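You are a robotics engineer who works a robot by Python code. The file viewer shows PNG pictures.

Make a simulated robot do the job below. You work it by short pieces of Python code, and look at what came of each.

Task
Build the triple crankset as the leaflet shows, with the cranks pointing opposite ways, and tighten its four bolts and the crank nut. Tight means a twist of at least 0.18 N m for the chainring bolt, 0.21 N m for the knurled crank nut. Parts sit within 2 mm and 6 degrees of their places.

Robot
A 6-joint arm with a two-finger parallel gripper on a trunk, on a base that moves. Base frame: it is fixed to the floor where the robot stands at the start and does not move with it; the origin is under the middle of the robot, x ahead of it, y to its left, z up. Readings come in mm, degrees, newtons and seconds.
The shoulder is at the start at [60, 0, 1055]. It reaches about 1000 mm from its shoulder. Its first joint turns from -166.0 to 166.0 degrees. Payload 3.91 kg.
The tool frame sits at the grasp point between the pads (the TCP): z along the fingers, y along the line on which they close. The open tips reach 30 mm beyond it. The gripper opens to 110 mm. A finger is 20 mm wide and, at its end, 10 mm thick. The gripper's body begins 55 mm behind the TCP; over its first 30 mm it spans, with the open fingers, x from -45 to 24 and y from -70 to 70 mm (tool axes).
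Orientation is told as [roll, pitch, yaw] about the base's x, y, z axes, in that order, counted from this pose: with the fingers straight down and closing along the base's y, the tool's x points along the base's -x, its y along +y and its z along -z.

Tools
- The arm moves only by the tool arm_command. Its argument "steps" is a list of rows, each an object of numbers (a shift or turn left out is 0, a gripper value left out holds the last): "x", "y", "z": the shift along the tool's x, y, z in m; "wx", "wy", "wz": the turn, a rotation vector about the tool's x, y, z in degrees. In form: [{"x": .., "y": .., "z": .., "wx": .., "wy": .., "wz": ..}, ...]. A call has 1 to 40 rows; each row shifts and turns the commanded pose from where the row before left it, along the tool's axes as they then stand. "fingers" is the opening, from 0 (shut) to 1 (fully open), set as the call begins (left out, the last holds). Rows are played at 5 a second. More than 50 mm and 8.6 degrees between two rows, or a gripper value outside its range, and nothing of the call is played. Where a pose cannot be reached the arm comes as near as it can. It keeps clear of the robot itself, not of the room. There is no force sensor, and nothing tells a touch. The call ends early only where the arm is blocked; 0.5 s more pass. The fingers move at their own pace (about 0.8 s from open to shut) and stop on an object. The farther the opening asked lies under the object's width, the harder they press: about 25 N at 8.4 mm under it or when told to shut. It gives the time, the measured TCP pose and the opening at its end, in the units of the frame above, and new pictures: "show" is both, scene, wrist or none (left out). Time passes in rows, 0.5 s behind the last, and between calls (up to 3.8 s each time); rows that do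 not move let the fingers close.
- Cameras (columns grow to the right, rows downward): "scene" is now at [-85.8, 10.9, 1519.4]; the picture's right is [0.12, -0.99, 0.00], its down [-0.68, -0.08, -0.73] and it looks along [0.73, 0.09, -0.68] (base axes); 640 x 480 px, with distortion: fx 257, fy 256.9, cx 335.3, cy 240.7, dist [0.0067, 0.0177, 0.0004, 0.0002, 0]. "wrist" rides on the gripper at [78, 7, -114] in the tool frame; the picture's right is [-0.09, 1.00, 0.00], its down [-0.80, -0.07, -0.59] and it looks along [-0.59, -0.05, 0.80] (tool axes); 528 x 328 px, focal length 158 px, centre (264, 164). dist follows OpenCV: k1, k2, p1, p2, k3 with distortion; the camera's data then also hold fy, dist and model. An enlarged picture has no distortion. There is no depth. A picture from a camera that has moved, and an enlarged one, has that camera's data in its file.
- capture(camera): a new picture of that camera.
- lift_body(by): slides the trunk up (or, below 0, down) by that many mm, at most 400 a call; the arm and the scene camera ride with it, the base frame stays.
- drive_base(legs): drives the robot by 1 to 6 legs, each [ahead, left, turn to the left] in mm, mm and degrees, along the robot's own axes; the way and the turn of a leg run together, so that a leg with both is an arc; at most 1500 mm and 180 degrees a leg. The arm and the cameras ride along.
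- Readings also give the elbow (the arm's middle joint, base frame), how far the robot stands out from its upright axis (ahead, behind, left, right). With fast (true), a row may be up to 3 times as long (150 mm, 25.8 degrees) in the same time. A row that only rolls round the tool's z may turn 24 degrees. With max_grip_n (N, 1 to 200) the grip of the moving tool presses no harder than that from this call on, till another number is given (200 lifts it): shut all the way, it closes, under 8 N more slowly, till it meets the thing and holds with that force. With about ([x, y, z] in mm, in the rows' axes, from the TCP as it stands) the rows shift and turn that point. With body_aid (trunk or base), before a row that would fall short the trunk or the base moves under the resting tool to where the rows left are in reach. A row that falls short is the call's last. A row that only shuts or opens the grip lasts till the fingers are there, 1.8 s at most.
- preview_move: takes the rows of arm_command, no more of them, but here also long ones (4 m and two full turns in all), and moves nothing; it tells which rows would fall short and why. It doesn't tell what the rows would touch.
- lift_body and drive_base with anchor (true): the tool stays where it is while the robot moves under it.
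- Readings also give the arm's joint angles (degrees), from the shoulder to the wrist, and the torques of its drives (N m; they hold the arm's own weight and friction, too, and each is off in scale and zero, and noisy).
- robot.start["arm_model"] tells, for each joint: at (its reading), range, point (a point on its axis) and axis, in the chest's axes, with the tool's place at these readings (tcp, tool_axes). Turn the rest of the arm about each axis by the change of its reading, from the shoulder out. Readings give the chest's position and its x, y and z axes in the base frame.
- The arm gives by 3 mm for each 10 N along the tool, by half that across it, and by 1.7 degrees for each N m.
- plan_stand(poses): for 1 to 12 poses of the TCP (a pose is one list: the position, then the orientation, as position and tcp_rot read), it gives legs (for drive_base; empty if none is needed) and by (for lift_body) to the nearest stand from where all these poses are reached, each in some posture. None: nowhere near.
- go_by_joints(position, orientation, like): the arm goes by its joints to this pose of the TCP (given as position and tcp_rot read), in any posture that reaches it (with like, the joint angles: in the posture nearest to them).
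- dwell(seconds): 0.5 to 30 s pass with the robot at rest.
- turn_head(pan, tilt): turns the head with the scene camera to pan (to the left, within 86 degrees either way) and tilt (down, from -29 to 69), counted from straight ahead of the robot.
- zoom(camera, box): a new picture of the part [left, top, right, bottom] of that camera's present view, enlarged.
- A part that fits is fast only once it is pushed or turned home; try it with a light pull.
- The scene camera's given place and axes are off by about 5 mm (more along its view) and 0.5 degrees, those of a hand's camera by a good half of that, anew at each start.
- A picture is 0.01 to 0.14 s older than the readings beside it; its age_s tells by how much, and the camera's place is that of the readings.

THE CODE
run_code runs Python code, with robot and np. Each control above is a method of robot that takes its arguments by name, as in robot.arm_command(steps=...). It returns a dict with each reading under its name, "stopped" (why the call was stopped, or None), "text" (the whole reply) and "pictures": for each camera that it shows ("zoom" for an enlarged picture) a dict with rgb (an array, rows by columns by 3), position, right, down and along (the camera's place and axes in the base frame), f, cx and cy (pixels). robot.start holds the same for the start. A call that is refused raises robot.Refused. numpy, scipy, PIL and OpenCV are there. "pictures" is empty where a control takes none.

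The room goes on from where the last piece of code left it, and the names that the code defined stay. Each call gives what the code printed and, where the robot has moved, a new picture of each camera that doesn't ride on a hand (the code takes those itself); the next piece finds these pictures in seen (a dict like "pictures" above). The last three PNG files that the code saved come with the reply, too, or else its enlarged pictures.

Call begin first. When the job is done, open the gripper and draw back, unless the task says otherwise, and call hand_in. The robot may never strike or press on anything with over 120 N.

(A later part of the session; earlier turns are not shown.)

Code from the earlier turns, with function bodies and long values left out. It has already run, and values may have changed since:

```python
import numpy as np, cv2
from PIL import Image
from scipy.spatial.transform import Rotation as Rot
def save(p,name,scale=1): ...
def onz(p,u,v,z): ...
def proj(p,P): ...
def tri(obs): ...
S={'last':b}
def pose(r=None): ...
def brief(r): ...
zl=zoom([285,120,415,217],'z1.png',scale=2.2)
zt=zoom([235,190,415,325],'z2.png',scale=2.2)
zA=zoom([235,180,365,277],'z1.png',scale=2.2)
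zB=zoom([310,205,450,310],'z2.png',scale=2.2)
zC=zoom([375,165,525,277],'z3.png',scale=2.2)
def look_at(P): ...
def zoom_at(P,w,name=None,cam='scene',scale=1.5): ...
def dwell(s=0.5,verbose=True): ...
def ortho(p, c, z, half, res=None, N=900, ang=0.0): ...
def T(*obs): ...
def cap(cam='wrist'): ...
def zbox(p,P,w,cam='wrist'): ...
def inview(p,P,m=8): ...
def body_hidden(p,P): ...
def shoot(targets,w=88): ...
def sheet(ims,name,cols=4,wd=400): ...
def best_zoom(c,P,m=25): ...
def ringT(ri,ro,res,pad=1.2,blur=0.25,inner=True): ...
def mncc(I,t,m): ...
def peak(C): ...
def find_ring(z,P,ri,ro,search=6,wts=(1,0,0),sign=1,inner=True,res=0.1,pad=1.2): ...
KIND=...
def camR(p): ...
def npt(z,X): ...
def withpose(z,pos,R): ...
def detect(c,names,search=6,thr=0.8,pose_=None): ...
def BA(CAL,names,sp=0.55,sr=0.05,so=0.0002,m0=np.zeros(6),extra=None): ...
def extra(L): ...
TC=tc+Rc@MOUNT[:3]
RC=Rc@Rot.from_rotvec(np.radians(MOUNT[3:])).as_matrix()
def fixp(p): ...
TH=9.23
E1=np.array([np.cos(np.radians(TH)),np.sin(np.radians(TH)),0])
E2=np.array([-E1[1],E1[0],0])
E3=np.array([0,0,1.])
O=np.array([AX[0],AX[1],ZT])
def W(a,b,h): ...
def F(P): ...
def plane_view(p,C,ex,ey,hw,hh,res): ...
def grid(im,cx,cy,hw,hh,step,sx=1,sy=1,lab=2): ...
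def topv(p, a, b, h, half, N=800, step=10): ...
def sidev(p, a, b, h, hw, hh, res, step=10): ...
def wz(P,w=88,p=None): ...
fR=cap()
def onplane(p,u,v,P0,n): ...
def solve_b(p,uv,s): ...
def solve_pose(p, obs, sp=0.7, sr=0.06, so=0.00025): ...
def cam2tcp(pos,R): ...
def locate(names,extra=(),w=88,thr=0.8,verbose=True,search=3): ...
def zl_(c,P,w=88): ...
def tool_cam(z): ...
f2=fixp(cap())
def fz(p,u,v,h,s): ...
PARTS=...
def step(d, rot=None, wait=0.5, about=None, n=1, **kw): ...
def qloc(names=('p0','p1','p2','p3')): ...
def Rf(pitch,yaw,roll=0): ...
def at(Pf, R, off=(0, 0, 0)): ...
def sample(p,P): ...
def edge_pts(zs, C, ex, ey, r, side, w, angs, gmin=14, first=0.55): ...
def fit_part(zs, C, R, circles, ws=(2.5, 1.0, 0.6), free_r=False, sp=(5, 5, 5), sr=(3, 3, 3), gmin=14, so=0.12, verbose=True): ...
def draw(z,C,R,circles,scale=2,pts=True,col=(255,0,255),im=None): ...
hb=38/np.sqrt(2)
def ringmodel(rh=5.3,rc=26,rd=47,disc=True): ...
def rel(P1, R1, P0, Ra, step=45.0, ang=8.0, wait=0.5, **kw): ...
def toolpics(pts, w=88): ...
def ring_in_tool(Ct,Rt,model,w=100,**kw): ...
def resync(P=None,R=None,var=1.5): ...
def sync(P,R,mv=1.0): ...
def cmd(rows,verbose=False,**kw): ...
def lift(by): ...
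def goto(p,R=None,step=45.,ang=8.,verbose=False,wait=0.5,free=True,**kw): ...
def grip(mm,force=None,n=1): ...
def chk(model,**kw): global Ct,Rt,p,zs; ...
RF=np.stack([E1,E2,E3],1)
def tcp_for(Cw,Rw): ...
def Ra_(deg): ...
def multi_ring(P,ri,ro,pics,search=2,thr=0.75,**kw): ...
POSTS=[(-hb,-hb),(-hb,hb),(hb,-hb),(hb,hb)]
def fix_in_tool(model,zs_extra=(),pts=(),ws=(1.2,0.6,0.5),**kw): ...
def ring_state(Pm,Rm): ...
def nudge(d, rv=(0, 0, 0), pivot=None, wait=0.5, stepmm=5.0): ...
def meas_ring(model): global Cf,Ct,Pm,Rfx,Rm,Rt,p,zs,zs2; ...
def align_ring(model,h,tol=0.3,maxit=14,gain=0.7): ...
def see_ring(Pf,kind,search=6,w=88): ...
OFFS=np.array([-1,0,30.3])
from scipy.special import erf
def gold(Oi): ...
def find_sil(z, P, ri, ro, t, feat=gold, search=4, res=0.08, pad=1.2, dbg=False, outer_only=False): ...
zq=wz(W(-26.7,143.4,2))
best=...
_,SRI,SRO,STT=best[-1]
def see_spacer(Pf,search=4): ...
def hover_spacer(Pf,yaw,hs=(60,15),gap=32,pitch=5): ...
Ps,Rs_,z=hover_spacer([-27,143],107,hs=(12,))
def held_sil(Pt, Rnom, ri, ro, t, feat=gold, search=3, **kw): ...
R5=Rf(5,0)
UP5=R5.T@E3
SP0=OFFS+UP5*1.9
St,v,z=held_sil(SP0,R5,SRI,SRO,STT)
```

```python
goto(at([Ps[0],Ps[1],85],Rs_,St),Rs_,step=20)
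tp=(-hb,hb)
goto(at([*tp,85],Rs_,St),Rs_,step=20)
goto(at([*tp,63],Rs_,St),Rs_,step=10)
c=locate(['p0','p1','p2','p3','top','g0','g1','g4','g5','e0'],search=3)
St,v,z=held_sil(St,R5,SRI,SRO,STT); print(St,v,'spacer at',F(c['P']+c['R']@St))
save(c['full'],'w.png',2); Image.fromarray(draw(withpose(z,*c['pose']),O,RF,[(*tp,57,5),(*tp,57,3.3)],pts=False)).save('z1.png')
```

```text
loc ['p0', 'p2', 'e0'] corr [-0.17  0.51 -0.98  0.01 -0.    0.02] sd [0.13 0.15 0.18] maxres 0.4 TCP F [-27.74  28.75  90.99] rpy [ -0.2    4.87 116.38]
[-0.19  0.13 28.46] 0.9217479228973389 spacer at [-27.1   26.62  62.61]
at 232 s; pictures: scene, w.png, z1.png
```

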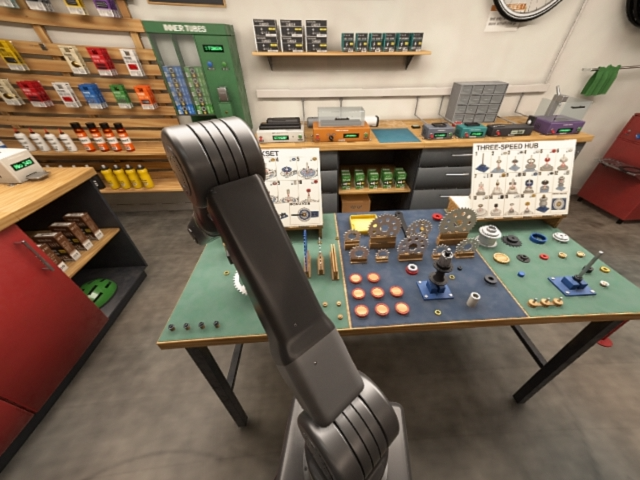

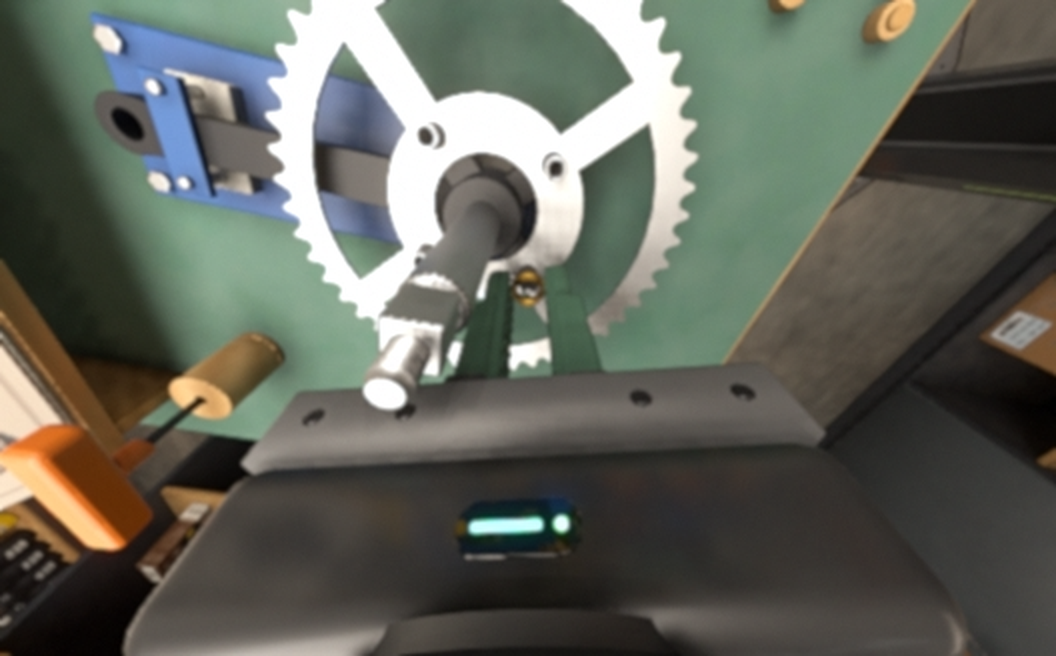

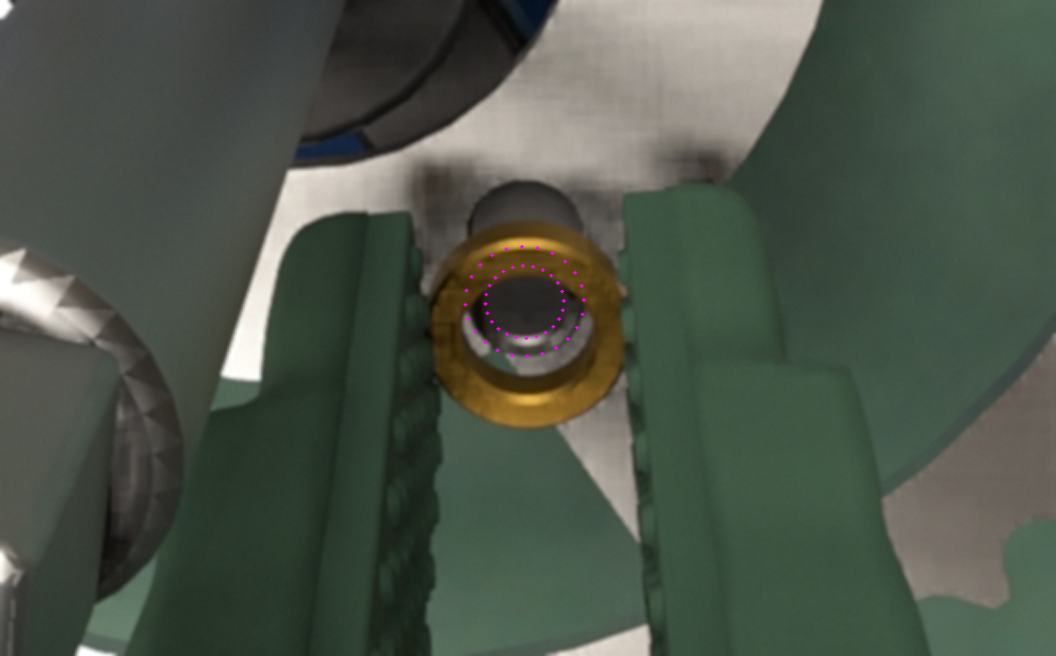

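```python
def body_hidden(p,P):
    q=TC+RC@(camR(p).T@(np.array(P)-p['position']))
    if q[2]<-52 and q[0]>25: return False
    u,v=proj(p,P)[0]
    return v>194-(u-150)*0.06-4 and 70<u<480 and (130<u<410 or v>225)
def tq(n=4):
    T=[S['last']['joint torques']]
    for i in range(n-1): T.append(cmd([{'x':0.0}])['joint torques'])
    return np.mean(T,0)
NAMES=['p0','p1','p2','p3','top','e0']
def where(St,names):
    global c
    c=locate(names,verbose=False,search=3)
    if len(c['obs'])<2: c=locate(names,verbose=False,search=5)
    return F(c['P']+c['R']@St)
def align(St,tgt,names,tol=0.22,maxit=25,gain=0.7,htol=1.0,verbose=True):
    tgt=np.array(tgt,float); log=[]
    for it in range(maxit):
        e=where(St,names)-tgt; log.append(round(float(np.hypot(*e[:2])),2))
        if log[-1]<tol+0.01*max(0,it-10) and abs(e[2])<htol:
            if verbose: print('aligned',e,log,list(c['obs']))
            return True
        nudge([-gain*e[0],-gain*e[1],-0.5*e[2]])
    print('NOT aligned',e,log); return False
nm=['p0','p2','top','e0']
ok=align(St,[*tp,60.6],nm)
T0=tq(); print(T0)
if ok:
    lift(-3.5); dwell(0.5,False); print(where(St,nm),tq()-T0); St2,v,z=held_sil(St,R5,SRI,SRO,STT); print(St2,v)
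Image.fromarray(draw(withpose(z,*c['pose']),O,RF,[(*tp,57,5),(*tp,57,3.3)],pts=False,scale=1.5)).save('z1.png')
```

```text
NOT aligned [-0.54 -0.47  0.26] [0.34, 0.63, 0.22, 0.64, 0.66, 0.57, 0.57, 0.58, 0.61, 0.2, 0.88, 0.2, 0.41, 0.72, 0.68, 0.51, 0.55, 1.17, 0.38, 0.37, 0.63, 0.71, 0.69, 0.73, 0.71]
[ -0.21 -20.84   0.59  -6.84  -0.95   0.01  -0.04]
at 256 s; pictures: scene, z1.png
```

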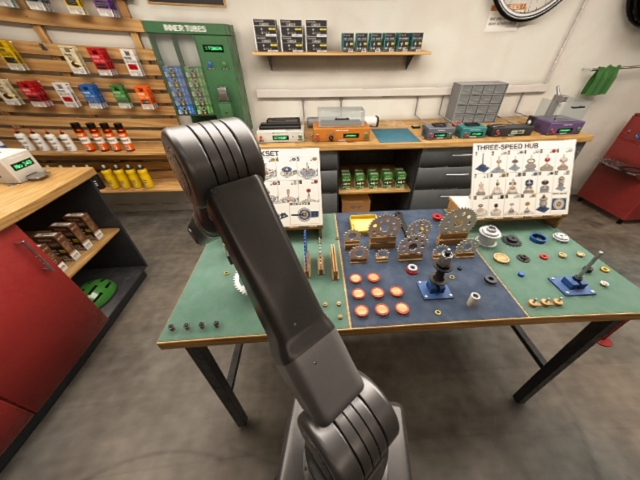

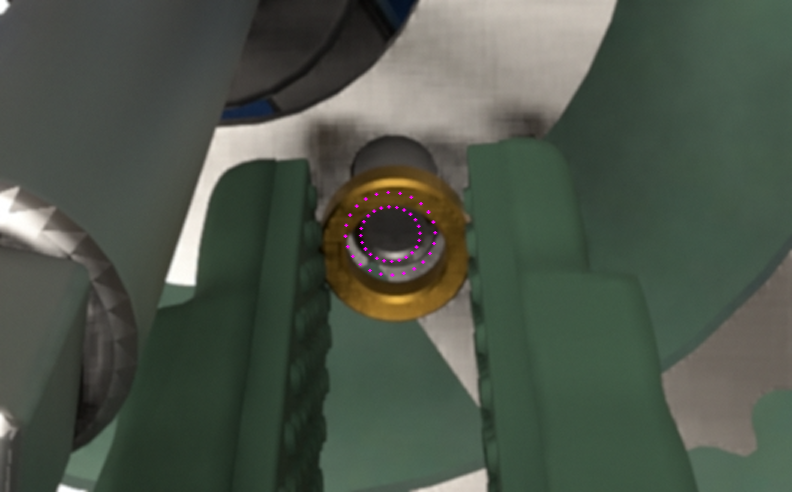

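```python
ok=align(St,[*tp,60.8],nm,tol=0.38,htol=1.5,gain=0.6)
T0=tq()
if ok:
    h0=F(c['P']+c['R']@St)[2]
    lift(57.0-h0); dwell(0.5,False); print(where(St,nm),tq()-T0); St2,v,z=held_sil(St,R5,SRI,SRO,STT); print(St2,v)
Image.fromarray(draw(withpose(z,*c['pose']),O,RF,[(*tp,57,5),(*tp,57,3.3)],pts=False,scale=1.5)).save('z1.png')
```

```text
aligned [ 0.34  0.15 -0.72] [0.56, 0.37] ['p0', 'p2', 'top', 'e0']
[-26.63  26.85  57.23] [-0.03  0.02  0.03  0.03  0.01 -0.03 -0.01]
[-0.25  0.18 28.46] 0.9262096881866455
at 260 s; pictures: scene, z1.png
```

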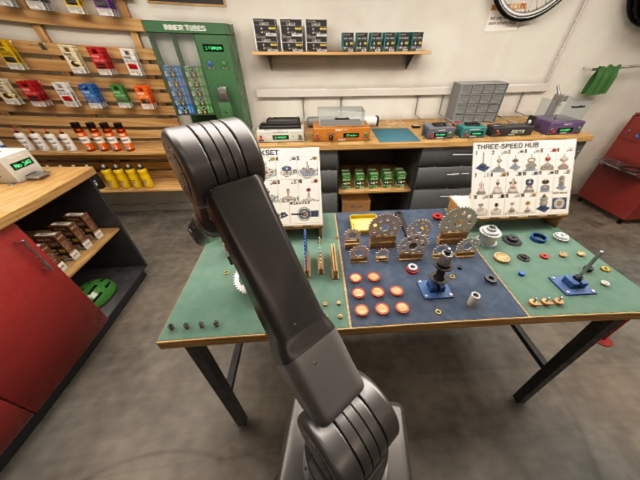

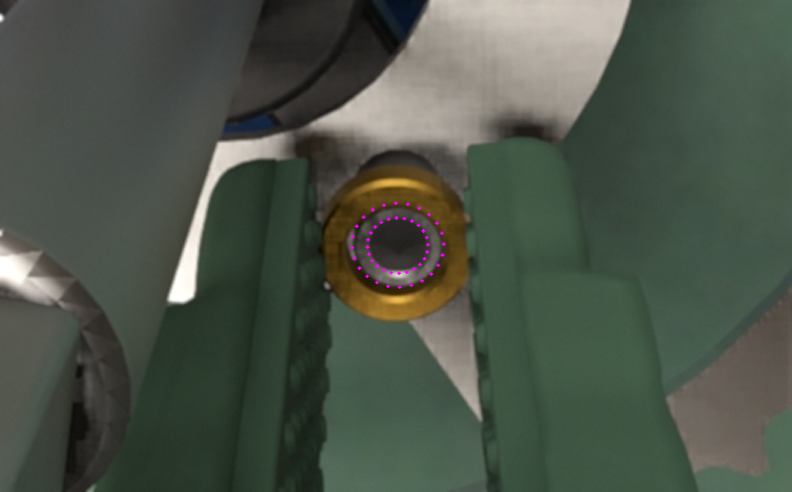

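```python
def trunk0():
    tl=S['last']['trunk travel left (down, up)']; d=tl[1]-70
    if abs(d)>3: lift(d)
def slide_down(St,nm,hfin,stepz=4.,tmax=3.0):
    T0=tq(3); h=F(c['P']+c['R']@St)[2]
    while h>hfin+0.5:
        d=min(stepz,h-hfin); lift(-d); dwell(0.5,False); q=where(St,nm); dT=tq(2)-T0; print('  ',q,'dT',dT[[1,3]])
        if dT[1]>tmax or (d>2 and h-q[2]<0.3*d): return False
        h=q[2]
    return True
print(slide_down(St,nm,45.2))
print(grip(24))
goto(S['cmd'][0]+[0,0,45],step=10)
c=locate(nm+['p1']); z=zl_(c,W(*tp,48)); X,v=find_sil(z,W(*tp,44.7),SRI,SRO,STT,outer_only=True); print(F(X),v)
save(z,'z1.png',1.5)
```

```text
[-26.77  26.66  52.83] dT [-0.01 -0.  ]
   [-27.06  26.86  49.32] dT [-0.28  0.08]
   [-27.31  26.64  46.14] dT [1.5  0.29]
   [-27.17  26.79  46.13] dT [2.45 0.72]
   [-27.    26.9   46.12] dT [3.4  1.57]
False
24.0
loc ['p0', 'p2', 'e0'] corr [ 0.59  0.35  0.36 -0.01  0.02 -0.05] sd [0.16 0.18 0.21] maxres 0.8 TCP F [-27.08  29.31 117.64] rpy [ -0.24   4.78 116.11]
[-27.32  27.39  44.7 ] 0.8522928953170776
at 271 s; pictures: scene, z1.png
```

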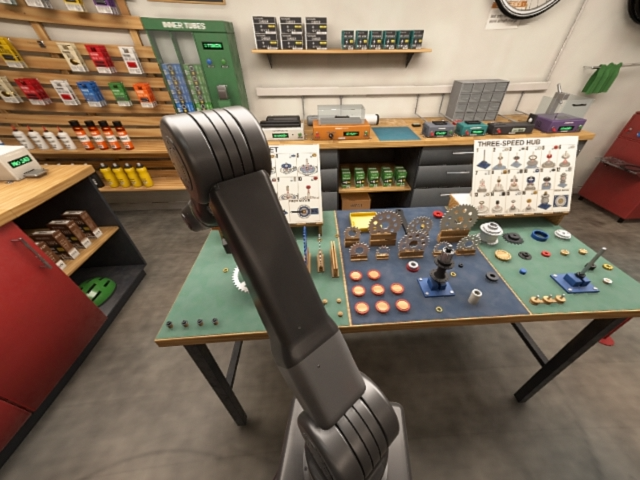

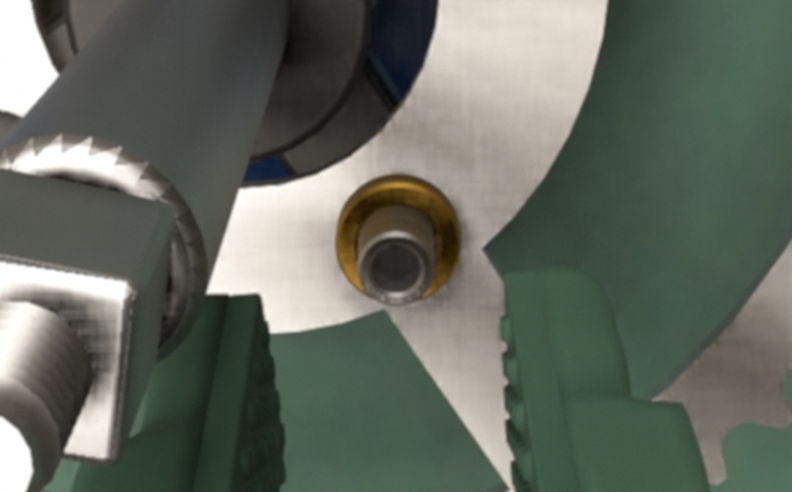

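```python
SP0=OFFS+UP5*1.4
def pick_spacer(Pf,yaw,gap=32,hs=(60,14),up=85,pitch=5):
    global St,z
    Ps,R,z=hover_spacer(Pf,yaw,hs=hs,gap=gap,pitch=pitch)
    goto(at([Ps[0],Ps[1],4.5],R,OFFS),R,step=6); T0=tq(3)
    for it in range(4):
        P_,Rr=pose(); Q,v,z=see_spacer(Ps,search=4); e=R.T@(W(*Q)-(P_+Rr@OFFS)); e=(W(*Q)-(P_+Rr@OFFS)); e=RF.T@e
        if np.hypot(*e[:2])<1.0: break
        nudge([0.7*e[0],0.7*e[1],0])
    h=F(pose()[0]+pose()[1]@OFFS)[2]; lift(-(h-1.2))
    for it in range(6):
        dwell(0.5,False); dT=tq(2)-T0; h=F(pose()[0]+pose()[1]@OFFS)[2]
        if dT[1]>1.3: break
        lift(-0.9)
    print('touch at',round(h,1),'dT',dT[[1,3]])
    g=[grip(20),grip(0,10),grip(0,200)]
    lift(6); goto(S['cmd'][0]+[0,0,20],step=10); trunk0()
    St,v,z=held_sil(SP0,R5,SRI,SRO,STT); print('held',St,round(v,2),g,S['last']['finger_gap'])
    if v<0.8 or not 13<S['last']['finger_gap']<17.5: save(z,'z1.png',1.5); raise RuntimeError('bad grasp')
    goto(at([Ps[0],Ps[1],up],R,St),R,step=25)
PYAW={0:-105,1:107,2:-73,3:17}
def place_spacer(k,hfin,yaw=None,nm=None,hover=90):
    global St,z
    tp=POSTS[k]; R=Rf(5,PYAW[k] if yaw is None else yaw); nm=nm or ['p%d'%i for i in range(4) if i!=k]+['top','e0']
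    goto(at([*tp,hover],R,St),R,step=25)
    goto(at([*tp,64],R,St),R,step=10)
    St,v,z=held_sil(St,R5,SRI,SRO,STT); print('held',St,round(v,2))
    q=where(St,nm); print('seen',list(c['obs']),q,c['sd'][:3]); nm=[n for n in nm if n in c['obs']]
    if len(nm)<2: save(c['full'],'w.png',2); raise RuntimeError('few landmarks')
    for attempt in range(4):
        if not align(St,[*tp,61.0],nm,tol=0.38,htol=1.5,gain=0.6): continue
        T0=tq(3); h0=F(c['P']+c['R']@St)[2]
        lift(56.6-h0); dwell(0.5,False); q=where(St,nm); dT=tq(2)-T0; St2,v,z=held_sil(St,R5,SRI,SRO,STT)
        print('entry',q,'dT',dT[[1,3]],'moved',St2-St,round(v,2))
        if q[2]<57.7 and dT[1]<1.2 and np.linalg.norm(St2-St)<0.5: break
        save(z,'z1.png',1.5); lift(4.5); St,v,z=held_sil(St,R5,SRI,SRO,STT)
    else: raise RuntimeError('no entry')
    h=q[2]
    if h-hfin>5: 
        lift(-(h-hfin)/2); h=(h+hfin)/2
    lift(hfin-h); dwell(0.5,False); q=where(St,nm); print('down',q,'dT',(tq(2)-T0)[[1,3]])
    grip(24); lift(10); goto(S['cmd'][0]+[0,0,35],step=12); trunk0()
    locate_=where(St,nm); z=zl_(c,W(*tp,50)); save(z,'z1.png',1.2)
trunk0()
goto(at([-27,27,100],Rs_,OFFS),Rs_); goto(at([-27,143,110],Rs_,OFFS),Rs_); goto(at([40,146,110],Rf(5,17),OFFS),Rf(5,17))
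pick_spacer(PARTS['s1'],17,up=95)
```

```text
spacer [ 54.21 146.09   2.  ] score 0.98
spacer [ 52.28 146.23   2.  ] score 0.97
touch at 2.4 dT [1.34 0.51]
held [-0.98  0.17 28.9 ] 0.93 [20.1, 15.7, 15.2] 15.2
at 297 s; pictures: scene, 1178_zoom.png, 1182_zoom.png, 1201_zoom.png
```

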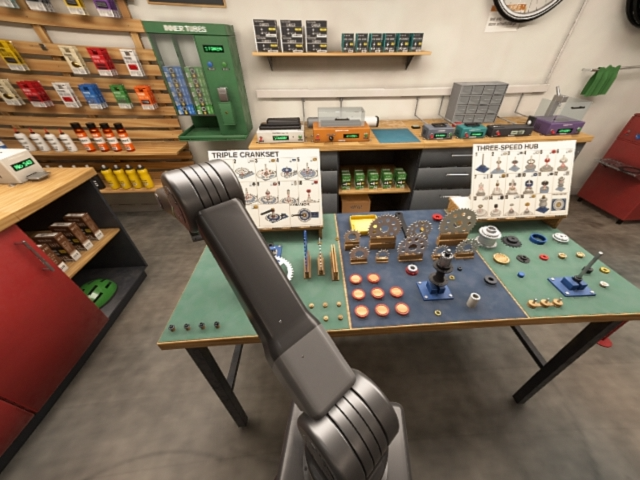

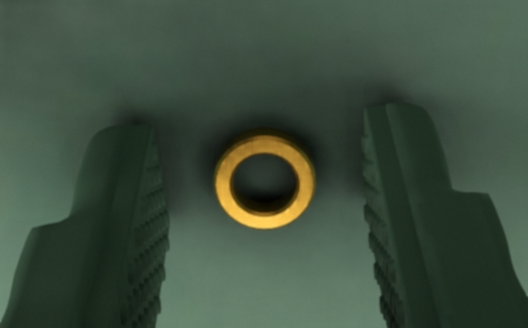

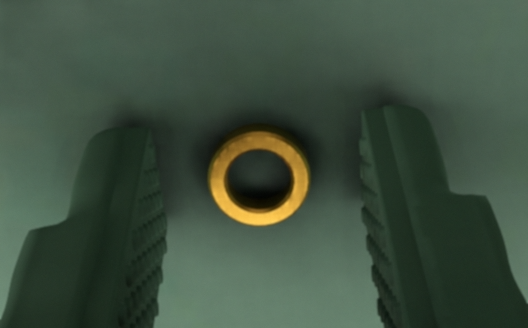

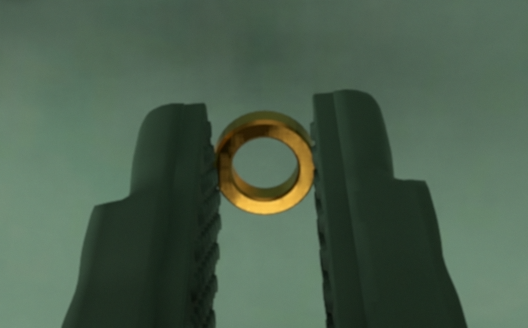

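```python
place_spacer(3,46.0)
```

```text
held [-1.03  0.17 28.89] 0.91
seen ['p0', 'p1', 'top'] [25.71 26.78 63.41] [0.16 0.11 0.13]
aligned [-0.18 -0.28  1.42] [1.17, 0.33] ['p0', 'p1', 'top']
entry [26.55 26.52 56.5 ] dT [ 0.14 -0.02] moved [-0.03 -0.02 -0.  ] 0.84
down [26.49 26.44 45.73] dT [0.82 0.69]
at 309 s; pictures: scene, z1.png
```

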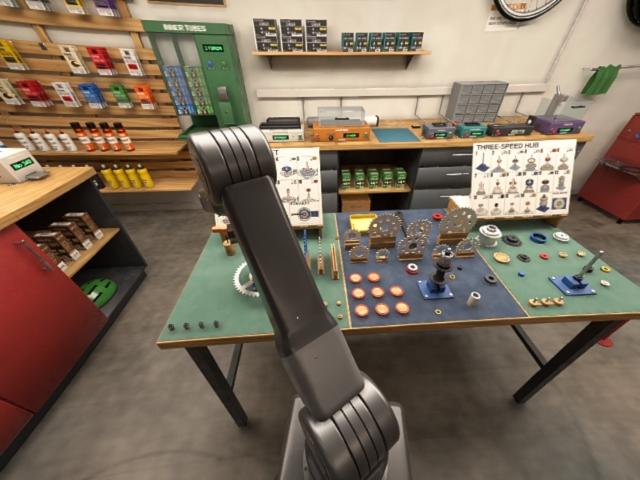

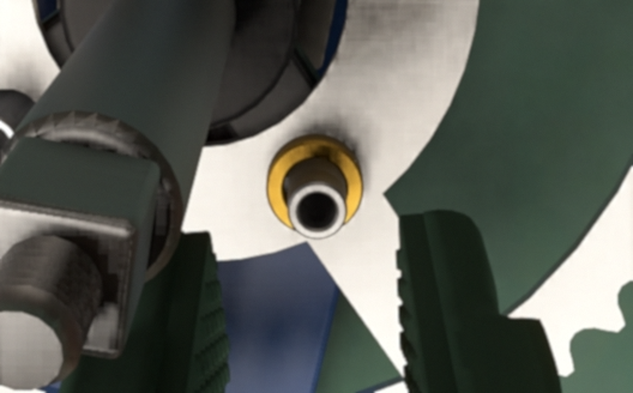

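```python
goto(at([27,27,260],Rf(5,17),OFFS),Rf(5,17),step=30)
goto(at([-60,-300,300],Rf(5,0),OFFS),Rf(10,0))
goto(at([-50,-580,270],Rf(25,0),OFFS),Rf(25,0),verbose=True,fingers=1.0)
fM=fixp(cap()); zM=wz(W(-70,-590,0),260); 
Image.fromarray(topv(zM,-60,-590,2,190,N=950,step=20)).save('z1.png')
```

```text
t=317.1 p=[573.9, -279.6, 1145.3] rpy=[-0.1, 24.9, 9.2] gap=110.2 q=[18.2, 48.7, 0.0, 42.1, -12.1, 111.1, -29.6] stop=None
at 317 s; pictures: scene, z1.png
```

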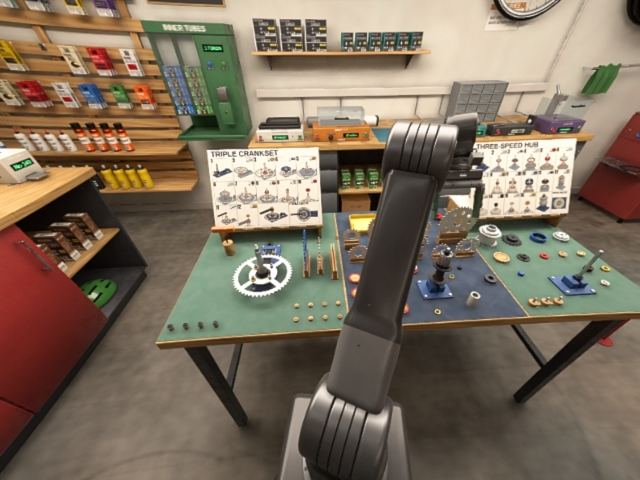

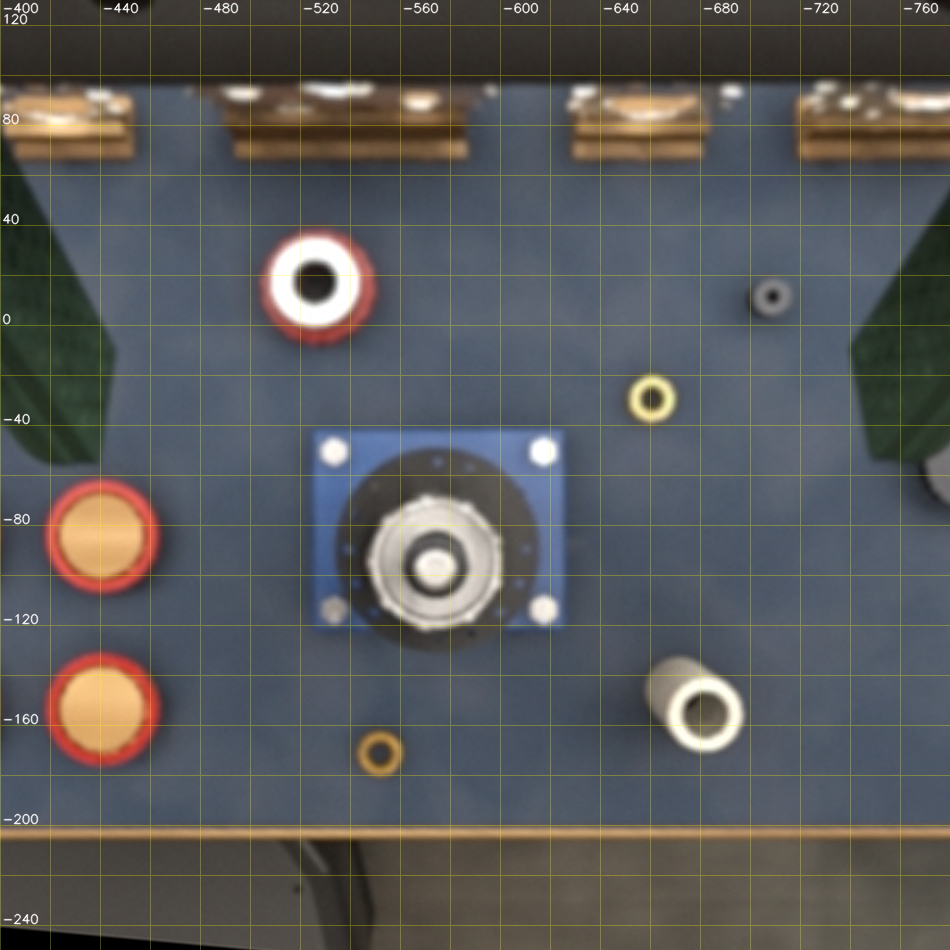

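```python
def fa(p,u,v,a,s): return F(onplane(p,u/s,v/s,W(a,0,0),E1))
print('hub top',fa(zB,544,131,-90,2.2),'flange',fa(zB,528,295,-90,2.2),'base ref',fz(zB,437,645,8,2.2))
print('front row tops',[fa(zA,u,v,66,2.2) for u,v in [(535,568),(790,552),(1100,328),(1360,380)]],fa(zC,90,362,66,2.2))
print('back rack feet',fz(f2,668,72,0,2),fz(f2,622,93,0,2),fz(f2,490,157,0,2),fz(f2,402,200,0,2))
print('back row tops',[fa(zA,u,v,175,2.2) for u,v in [(430,410),(765,168),(1120,163)]],fa(zC,10,110,175,2.2))
fRc=fixp(fR)
def Tf(*obs):
    X,e=tri([(p,u/s,v/s) for p,u,v,s in obs]); return F(X),np.round(e,1)
print('leaflet top right',Tf((fRc,70,497,2),(zl,1323,143,2.2)),'bottom right',Tf((fRc,360,220,2),(zl,1180,1012,2.2)), Tf((f2,858,97,2),(fRc,360,220,2)))
print('leaflet foot',fz(fRc,372,181,0,2),fz(f2,820,85,0,2),fz(f2,790,255,0,2))
print('key handle',fa(zt,440,62,146,2.2),fa(zt,588,80,146,2.2),fa(zt,520,190,146,2.2))
print('tray',fz(f2,590,200,18,2),fz(f2,690,160,18,2),fz(f2,695,245,18,2),fz(f2,608,273,18,2))
```

```text
hub top [ -90.   -570.25  182.37] flange [ -90.   -570.14  114.67] base ref [-132.84 -520.23    8.  ]
front row tops [array([  66.  , -342.73,   81.77]), array([  66.  , -429.81,   59.24]), array([  66.  , -546.39,  119.44]), array([  66.  , -651.28,   66.38])] [  66.   -756.37   91.73]
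back rack feet [ 156.62 -346.95    0.  ] [ 154.95 -393.94    0.  ] [ 153.02 -552.52    0.  ] [ 151.79 -683.3     0.  ]
back row tops [array([ 175.  , -334.11,   74.5 ]), array([ 175.  , -465.24,  141.38]), array([ 175.  , -604.09,  108.54])] [ 175.   -774.16  153.29]
leaflet top right (array([ 375.13, -210.61,  330.89]), array([2.7, 2.7])) bottom right (array([ 228.09, -208.05,   68.18]), array([3.7, 3.7])) (array([ 208.8 , -233.44,  101.73]), array([0.9, 0.9]))
leaflet foot [ 233.54 -202.77    0.  ] [ 233.82 -199.81    0.  ] [ 467.31 -196.56    0.  ]
key handle [146.   186.86 129.84] [146.   110.74 130.59] [146.   151.94  57.86]
tray [ 244.9  -457.18   18.  ] [ 246.8  -337.01   18.  ] [ 371.37 -337.29   18.  ] [ 368.04 -463.13   18.  ]
at 317 s; pictures: none, as the robot has not moved
```

```python
def boxpts(x,y,z,d=6):
    g=[np.linspace(a,b,max(2,int(abs(b-a)/d)+2)) for a,b in (x,y,z)]; P=np.stack(np.meshgrid(*g,indexing='ij'),-1)
    m=np.zeros(P.shape[:3],bool); m[0]=m[-1]=True; m[:,0]=m[:,-1]=True; m[:,:,0]=m[:,:,-1]=True; return P[m]
def cylpts(r,z0,z1): return np.array([[r*np.cos(a),r*np.sin(a),z] for a in np.radians(np.arange(0,360,10)) for z in np.linspace(z0,z1,int(abs(z1-z0)/8)+2)])
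HAND={'rail':boxpts((-18,18),(-64,64),(-77,-55)),'body':boxpts((-24,24),(-65,65),(-105,-77)),'conn':boxpts((-45,-20),(-50,50),(-100,-60)),'flange':cylpts(37,-145,-105),'wrist':cylpts(55,-255,-145),
      'cam':boxpts((64,112),(-14,28),(-152,-100)),'brk':boxpts((30,90),(-8,16),(-142,-128))}
def fingerpts(gap): return np.vstack([boxpts((-10,11),(s*gap/2,s*(gap/2+t)),zz,4) for s in(-1,1) for t,zz in ((10.5,(0,30)),(15,(-55,2)))])
def sd_box(Q,a,b,h):
    lo=np.array([a[0],b[0],h[0]]); hi=np.array([a[1],b[1],h[1]]); d=np.maximum(lo-Q,Q-hi); return np.linalg.norm(np.maximum(d,0),axis=1)+np.minimum(d.max(1),0)
def sd_cyl(Q,a,b,r,h1,h0=-50):
    d=np.stack([np.hypot(Q[:,0]-a,Q[:,1]-b)-r,np.maximum(Q[:,2]-h1,h0-Q[:,2])],1); return np.linalg.norm(np.maximum(d,0),axis=1)+np.minimum(d.max(1),0)
def sd_disc(Q,ax,pos,cen,hc,r,t=3):
    d=np.stack([np.hypot(Q[:,1-ax]-cen,Q[:,2]-hc)-r,np.abs(Q[:,ax]-pos)-t],1); return np.linalg.norm(np.maximum(d,0),axis=1)+np.minimum(d.max(1),0)
def sd_leaf(Q,b0,b1):
    n=np.array([-269,0,153.]); n/=np.linalg.norm(n)
    d=np.stack([(Q-[220,0,64])@n,np.maximum(b0-Q[:,1],Q[:,1]-b1),Q[:,2]-335],1); d1=np.linalg.norm(np.maximum(d,0),axis=1)+np.minimum(d.max(1),0)
    d1=np.maximum(d1,222-Q[:,0])
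    return np.minimum(d1,sd_box(Q,(214,240),(b0,b1),(45,75)))
OBS={'spindle':lambda Q:np.minimum(sd_cyl(Q,0,0,8.5,158),sd_cyl(Q,0,0,4,170)),'hub':lambda Q:sd_cyl(Q,0,0,17.4,59),
 'key':lambda Q:np.minimum(sd_cyl(Q,153,153,17,60),sd_box(Q,(140,166),(108,198),(60,146))),'leaflet':lambda Q:sd_leaf(Q,-214,214),'leaflet2':lambda Q:sd_leaf(Q,-1270,-830),
 'clamp':lambda Q:sd_box(Q,(-50,190),(-36,36),(-9,42)),
 'blue':lambda Q:sd_disc(Q,1,-146,64.5,78,75),'small':lambda Q:sd_disc(Q,1,-196,64.5,63,59),
 'rackM':lambda Q:sd_box(Q,(5,124),(-158,-135),(-9,32)),'rackS':lambda Q:sd_box(Q,(17,112),(-207,-185),(-9,28)),'rackB':lambda Q:sd_box(Q,(-12,141),(-256,-234),(-9,42)),
 'chub':lambda Q:np.min([sd_cyl(Q,-82,-575,33,118),sd_cyl(Q,-82,-575,19,170),sd_cyl(Q,-82,-575,8,190),sd_box(Q,(-122,-42),(-626,-525),(-9,12))],0),
 'front':lambda Q:np.min([np.minimum(sd_disc(Q,0,77,b,top-r,r),sd_box(Q,(66,88),(b-.8*r,b+.8*r),(-9,35))) for b,r,top in [(-340,42,86),(-428,30,64),(-540,60,124),(-655,33,70),(-760,46,96)]],0),
 'back':lambda Q:np.min([np.minimum(sd_disc(Q,0,166,b,top-r,r),sd_box(Q,(152,180),(b-.8*r,b+.8*r),(-9,65))) for b,r,top in [(-325,37,100),(-455,70,165),(-597,54,132),(-760,82,182)]],0),
 'tray':lambda Q:sd_box(Q,(240,375),(-466,-334),(-9,22)),'sleeve':lambda Q:sd_cyl(Q,-146,-671,14,55),'cupA':lambda Q:sd_cyl(Q,14,-526,23,24),'cupB':lambda Q:sd_cyl(Q,335,-747,23,24),
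 'nut':lambda Q:sd_cyl(Q,252,-653,14,18),'crank':lambda Q:sd_box(Q,(198,400),(-594,-560),(-9,15)),'shell':lambda Q:sd_cyl(Q,150,-900,60,110),'gear':lambda Q:sd_cyl(Q,11,-707,9,14)}
def clear(P,R,gap=32,skip=(),table=True,extra=None):
    best=(1e9,'','')
    parts=dict(HAND); parts['fingers']=fingerpts(gap)
    if extra is not None: parts['held']=extra
    for n,pts in parts.items():
        Q=F(P+pts@R.T)
        for k,f in OBS.items():
            if k in skip: continue
            d=f(Q).min()
            if d<best[0]: best=(round(float(d),1),n,k)
        if table and n not in('fingers','held'):
            mm=(Q[:,0]>-215)&(Q[:,1]<310)
            if mm.any() and Q[mm,2].min()<best[0]: best=(round(float(Q[mm,2].min()),1),n,'table')
    return best
def path_clear(wps,gap=32,**kw):
    best=(1e9,)
    for (Pa,Ra),(Pb,Rb) in zip(wps[:-1],wps[1:]):
        rv=Rot.from_matrix(Ra.T@Rb).as_rotvec(); n=int(max(2,np.linalg.norm(Pb-Pa)/15,np.degrees(np.linalg.norm(rv))/8))
        for t in np.linspace(0,1,n+1):
            d=clear(Pa+(Pb-Pa)*t,Ra@Rot.from_rotvec(rv*t).as_matrix(),gap,**kw)
            if d[0]<best[0]: best=d
    return best
PARTS.update(s4=np.array([-29.3,-661,4]),s5=np.array([-171.5,-552,4]),cupA=np.array([14,-526,20]),sleeve=np.array([-146,-671,0]))
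for k in ['s2','s3','s4','s5','s6','s7']:
    print(k,PARTS[k][:2],[(y,path_clear([(at([*PARTS[k][:2],h],Rf(5,y),OFFS),Rf(5,y)) for h in (0,180)])[0]) for y in range(-120,200,20)])
```

```text
s2 [ 201.95 -196.2 ] [(-120, -13.0), (-100, -20.0), (-80, -28.2), (-60, -31.0), (-40, -28.7), (-20, -30.5), (0, -18.3), (20, -20.0), (40, -25.9), (60, -33.5), (80, -30.7), (100, -28.0), (120, -26.3), (140, -16.5), (160, -8.2), (180, -31.8)]
s3 [ 225.51 -268.84] [(-120, -24.1), (-100, -6.6), (-80, -2.8), (-60, 0.5), (-40, -4.9), (-20, -7.5), (0, -10.2), (20, -10.5), (40, -6.9), (60, -0.2), (80, 3.5), (100, -8.2), (120, -10.6), (140, -10.2), (160, -6.8), (180, -3.6)]
s4 [ -29.3 -661. ] [(-120, 7.2), (-100, 18.7), (-80, 4.0), (-60, -18.1), (-40, -15.0), (-20, 12.2), (0, 8.5), (20, 1.1), (40, 1.8), (60, -4.8), (80, -5.4), (100, 6.6), (120, 12.9), (140, 8.3), (160, -4.7), (180, -4.0)]
s5 [-171.5 -552. ] [(-120, -7.3), (-100, -5.8), (-80, -13.0), (-60, -13.3), (-40, -3.4), (-20, 4.7), (0, 2.4), (20, -9.9), (40, -9.2), (60, -8.9), (80, -5.8), (100, -3.4), (120, 16.1), (140, 6.9), (160, -17.6), (180, -17.9)]
s6 [ 317.74 -516.22] [(-120, 21.6), (-100, 28.9), (-80, 28.9), (-60, 21.6), (-40, 16.9), (-20, 15.4), (0, 17.3), (20, 14.8), (40, 15.8), (60, 20.2), (80, 27.4), (100, 27.4), (120, 20.2), (140, 15.8), (160, 14.8), (180, 17.3)]
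s7 [ 318.14 -675.09] [(-120, 23.9), (-100, 26.5), (-80, 26.8), (-60, 30.9), (-40, 26.7), (-20, 19.6), (0, 18.6), (20, 20.0), (40, 20.0), (60, 25.3), (80, 25.8), (100, 25.2), (120, 31.0), (140, 27.4), (160, 21.3), (180, 19.3)]
at 317 s; pictures: none, as the robot has not moved
```

```python
def spin_to(yaw,pitch=5,Pf=None,off=OFFS):
    # go to fixture yaw in legs of <=90 deg so the turn direction is right
    p0,Ra,_=S['cmd']; q7=S['last']['joint angles'][6]
    x=RF.T@Ra[:,1]; y0=np.degrees(np.arctan2(-x[0],x[1]))
    q1=S['last']['joint angles'][0]; hd=S['last']['robot x, y, heading'][2]
    guess=-q1-q7-TH+hd; y0+=360*np.round((guess-y0)/360)
    P0=F(p0+Ra@off); P1=P0 if Pf is None else np.array(Pf,float); n=int(max(1,np.ceil(abs(yaw-y0)/90)))
    for i in range(1,n+1):
        R=Rf(pitch,y0+(yaw-y0)*i/n); goto(at(P0+(P1-P0)*i/n,R,off),R,wait=0.5 if i==n else 0)
spin_to(-100,Pf=[-29,-661,230])
pick_spacer(PARTS['s4'],-100,up=220,hs=(110,50,14))
spin_to(-105,Pf=[-hb,-hb-60,220],off=St)
place_spacer(0,46.0,hover=200)
```

```text
spacer [ -28.99 -660.      2.  ] score 0.99
spacer [ -28.85 -659.63    2.  ] score 0.98
spacer [ -29.48 -659.79    2.  ] score 0.98
touch at 1.1 dT [3.25 0.89]
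held [-0.65  0.1  28.93] 0.93 [20.6, 16.7, 16.0] 15.9
held [-0.59  0.08 28.93] 0.96
seen ['p1', 'p2', 'p3', 'top', 'e0'] [-26.98 -24.91  62.76] [0.08 0.14 0.1 ]
aligned [ 0.34 -0.08 -0.09] [1.96, 0.89, 0.41, 0.39, 0.52, 0.35] ['p1', 'p2', 'p3', 'top', 'e0']
entry [-26.52 -27.07  56.58] dT [ 0.21 -0.21] moved [-0.07  0.03 -0.01] 0.93
down [-26.6  -26.97  46.42] dT [0.19 0.02]
at 360 s; pictures: scene, z1.png
```

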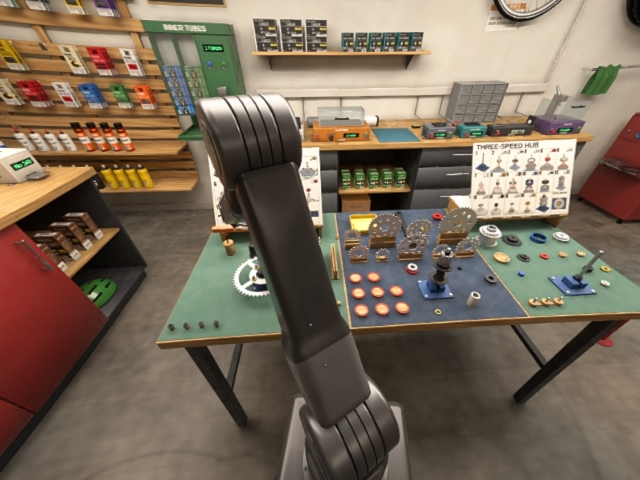

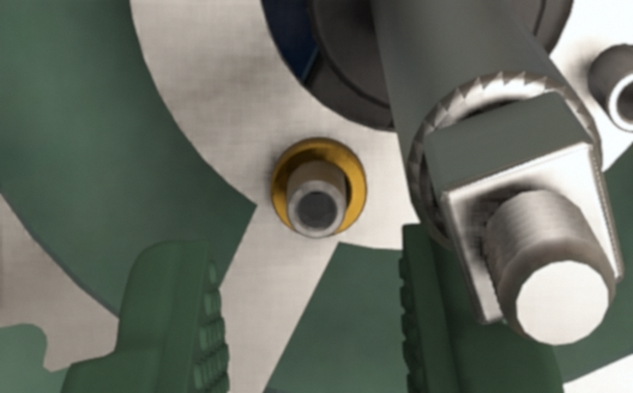

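```python
def rise(h,off=OFFS):
    p0,Ra,_=S['cmd']; h0=F(p0+Ra@off)[2]; goto(p0+[0,0,h-h0],step=30,wait=0.5)
rise(225)
spin_to(30,Pf=[-120,-300,230]); spin_to(120,Pf=[-171.5,-552,230])
print(brief(S['last']))
pick_spacer(PARTS['s5'],120,up=225,hs=(110,50,14))
spin_to(30,Pf=[-120,-300,230],off=St); spin_to(-73,Pf=[hb,-hb-30,215],off=St)
place_spacer(2,46.0,hover=200)
```

```text
t=372.4 p=[434.0, -270.8, 1109.5] rpy=[0.0, 4.9, 129.3] gap=23.8 q=[26.8, 21.4, 0.0, 86.6, -2.2, 67.5, -155.3] stop=None
spacer [-171.13 -551.97    2.  ] score 0.98
spacer [-170.61 -550.92    2.  ] score 0.98
spacer [-169.47 -551.12    2.  ] score 0.98
touch at 0.8 dT [1.9  0.97]
held [-0.97  0.12 28.9 ] 0.94 [19.7, 16.6, 16.0] 16.0
held [-1.17  0.08 28.88] 0.93
seen ['p1', 'p3', 'e0'] [ 26.4  -27.26  62.33] [0.24 0.16 0.21]
aligned [0.03 0.06 0.38] [0.61, 0.68, 0.07] ['p1', 'p3', 'e0']
entry [ 26.81 -27.11  56.38] dT [0.25 0.1 ] moved [-0.04  0.02 -0.  ] 0.93
down [ 26.67 -26.86  46.37] dT [ 0.12 -0.01]
at 417 s; pictures: scene, z1.png
```

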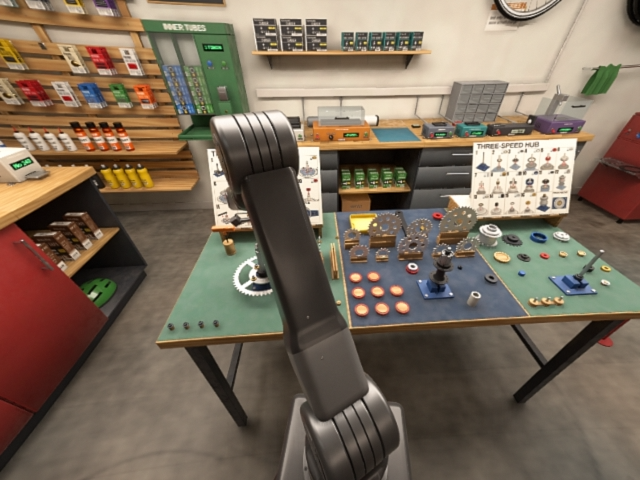

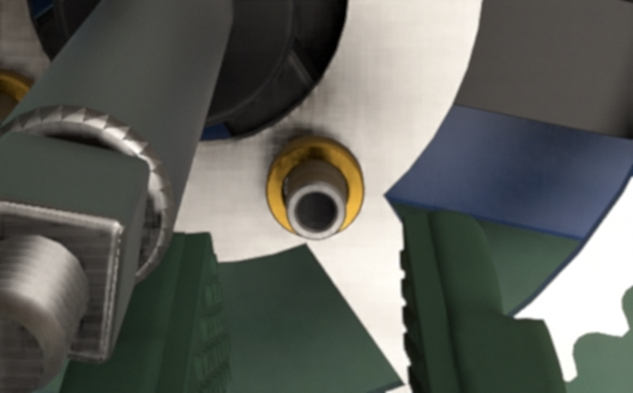

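```python
OBS['bigring']=lambda Q:sd_cyl(Q,0,0,100,44,38)
RgM=Rf(-45,-90); cBlue=np.array([64.4,-146,78.]); OFFM=(-6,0,26.5)
PgM=at(cBlue,RgM,OFFM)
print(path_clear([(PgM,RgM),(PgM-25*RgM[:,2],RgM),(PgM-25*RgM[:,2]+[0,0,150],RgM)],gap=96,skip=('blue',)))
rise(230)
goto(PgM-25*RgM[:,2]+[0,0,170],RgM,fingers=96/110)
goto(PgM-25*RgM[:,2],RgM,step=20,verbose=True)
c=locate(['g0','g1','g2','g3','g4','g5','g6','g7'],search=4)
RMw=np.stack([-E1,E3,E2],1)
ARCM=[a+k*90 for k in range(4) for a in range(-27,28,3)]
MM=ringmodel(disc=False)+[(0,0,0,47,-1,ARCM),(0,0,0,57,1,ARCM)]
P_,Rr=c['P'],c['R']
Ct,Rt,zs,p=ring_in_tool(Rr.T@(W(*cBlue)-P_),Rr.T@RMw,MM,free_r=0.5)
CMw=P_+Rr@Ct; RMw_=Rr@Rt; print(F(CMw),np.degrees(Rot.from_matrix(RMw.T@RMw_).as_rotvec()))
Image.fromarray(draw(zs[-1],Ct,Rt,MM)).save('z1.png'); save(p,'w.png',1.5)
```

```text
(10.1, 'body', 'spindle')
t=423.8 p=[595.6, 207.5, 959.0] rpy=[0.1, -45.2, -80.9] gap=96.1 q=[-39.1, 57.1, 0.0, 69.3, -38.4, 82.2, 135.4] stop=None
loc [] corr [0. 0. 0. 0. 0. 0.] sd [0.7 0.7 0.7] maxres -1.0 TCP F [  63.4  -106.4   109.34] rpy [  0.24 -45.15 -80.98]
fit n 344 inl 318 rms 0.07 dx [ 0.02  0.17  0.78 -0.15 -0.12  0.03] sd [0.02 0.03 0.11 0.11 0.08 0.03] r [ 5.41  5.38  5.41  5.4  26.03 46.87 57.32]
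[  64.38 -145.22   78.17] [-0.15 -0.12  0.03]
at 424 s; pictures: scene, z1.png, w.png
```

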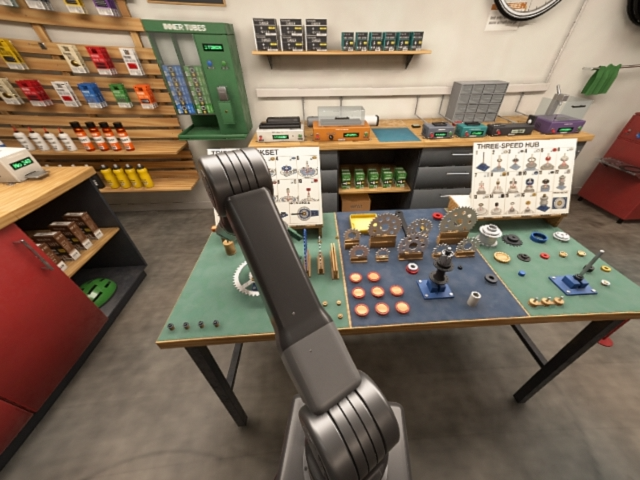

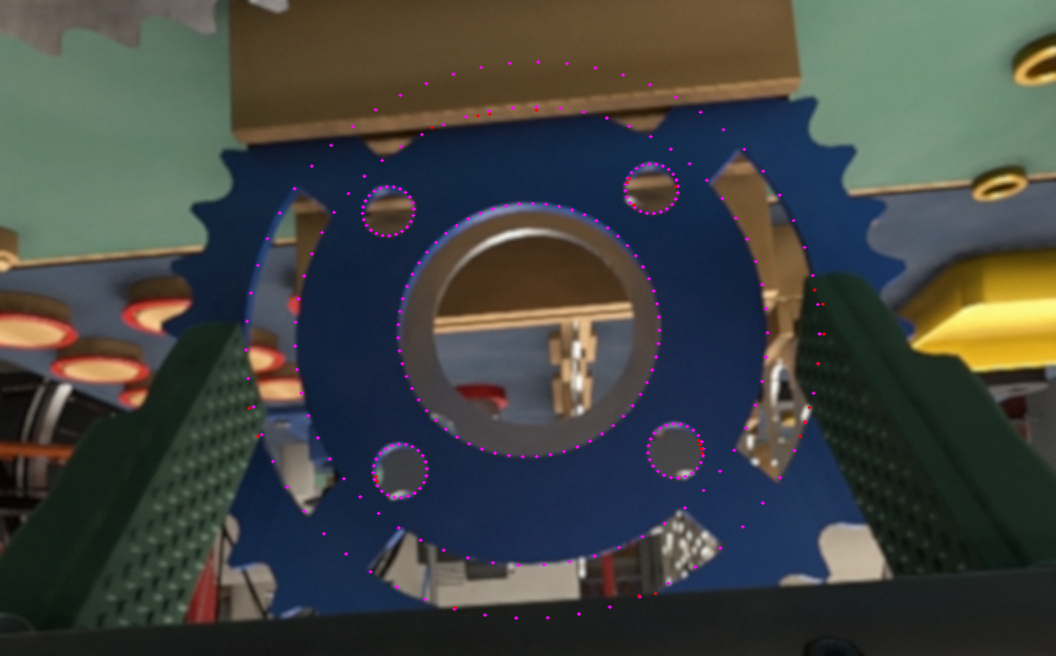

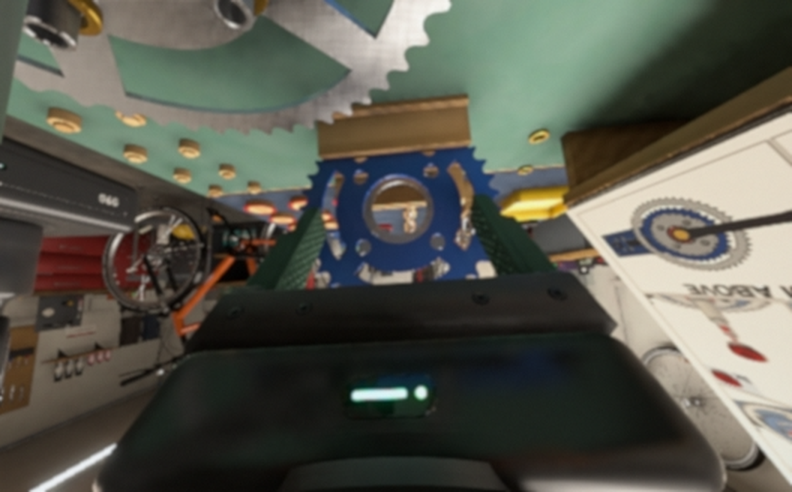

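```python
MM=ringmodel(rh=5.4,disc=False)+[(0,0,0,46.87,-1,ARCM)]
NT=np.array([1,0,-1])/np.sqrt(2); UT=np.array([1,0,1])/np.sqrt(2); CORNER=np.array([-9,0,29.5])
def ring_rel(model):
    global Ct,Rt,zs,p
    P_,Rr=pose(); Ct,Rt,zs,p=ring_in_tool(Rr.T@(CMw-P_),Rr.T@RMw_,model,verbose=False)
    q=Ct-CORNER; Cw=F(P_+Rr@Ct)
    return np.array([q@UT,q[1],q@NT]),Cw,np.degrees(Rot.from_matrix(RMw.T@Rr@Rt).as_rotvec())
def tool_nudge(dt,rv=(0,0,0),wait=0.5):
    p0,Ra,_=S['cmd']; return goto(p0+Ra@np.array(dt,float),Ra@Rot.from_rotvec(np.radians(rv)).as_matrix(),wait=wait,free=False,step=5)
grip(100); print(grip(94.5))
Pq=CMw-RgM@(CORNER-4*NT); goto(Pq,RgM,step=6)
for it in range(16):
    e,Cw,rv=ring_rel(MM); print(e,Cw,rv)
    if abs(e[1]-0.1)<0.2 and abs(e[0])<1.0 and -3.0<e[2]<-0.8: break
    tool_nudge(0.6*(e[0]*UT+np.array([0,e[1]-0.1,0])+(e[2]+1.8)*NT))
sheet([zl0['rgb'] for zl0 in [zbox(p,[0,-52,28],88),zbox(p,[0,52,28],88)]],'s.png',2,700)
```

```text
94.7
[-3.51  0.89 -3.53] [  66.07 -145.69   79.06] [-0.08 -0.04  0.11]
[-1.39  0.95 -2.37] [  64.11 -144.5    78.04] [-0.11 -0.02  0.11]
[-0.28 -0.06 -2.18] [  63.81 -146.15   78.84] [-0.09 -0.01  0.11]
at 430 s; pictures: scene, s.png
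```

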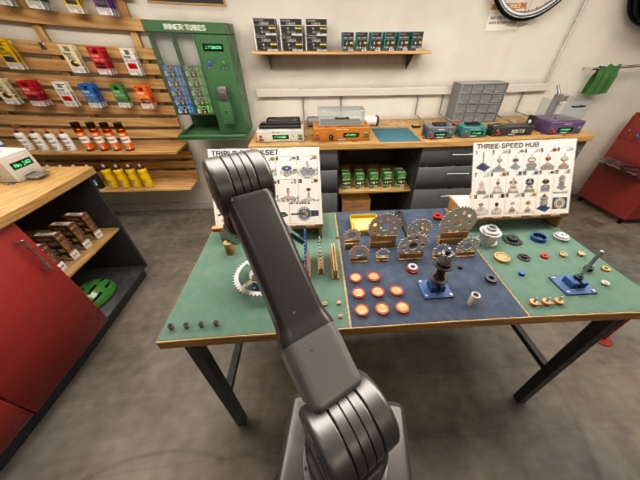

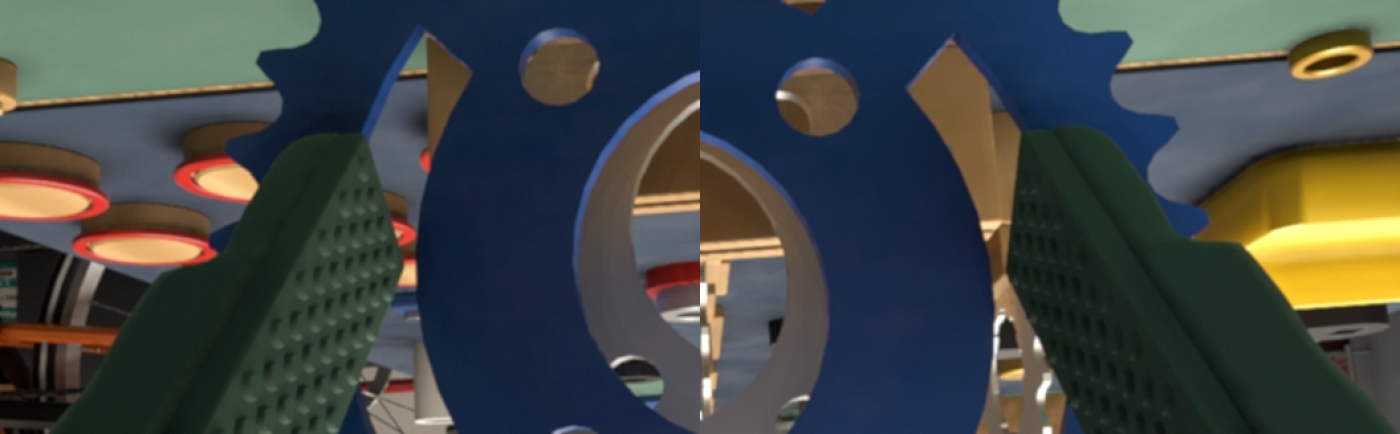

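```python
T0=tq(3)
for it in range(6):
    tool_nudge(-1.5*NT+np.array([0,0.5*(e[1]-0.1),0]))
    e,Cw,rv=ring_rel(MM); print(e,Cw,rv,(tq(2)-T0)[:5])
    if e[2]>5.5 or abs(rv[0])>1.5 or abs(rv[1])>1.0: break
sheet([zl0['rgb'] for zl0 in [zbox(p,[0,-52,28],88),zbox(p,[0,52,28],88)]],'s.png',2,700)
```

```text
[-0.2   0.01 -1.63] [  64.23 -145.96   78.35] [-0.55  0.03  0.11] [-0.19 -0.16  0.02 -0.09 -0.02]
[ 0.77  0.06 -1.61] [  64.65 -147.07   79.43] [-1.78  0.14  0.11] [ 0.15 -0.39  0.09  0.06 -0.11]
at 434 s; pictures: scene, s.png
```

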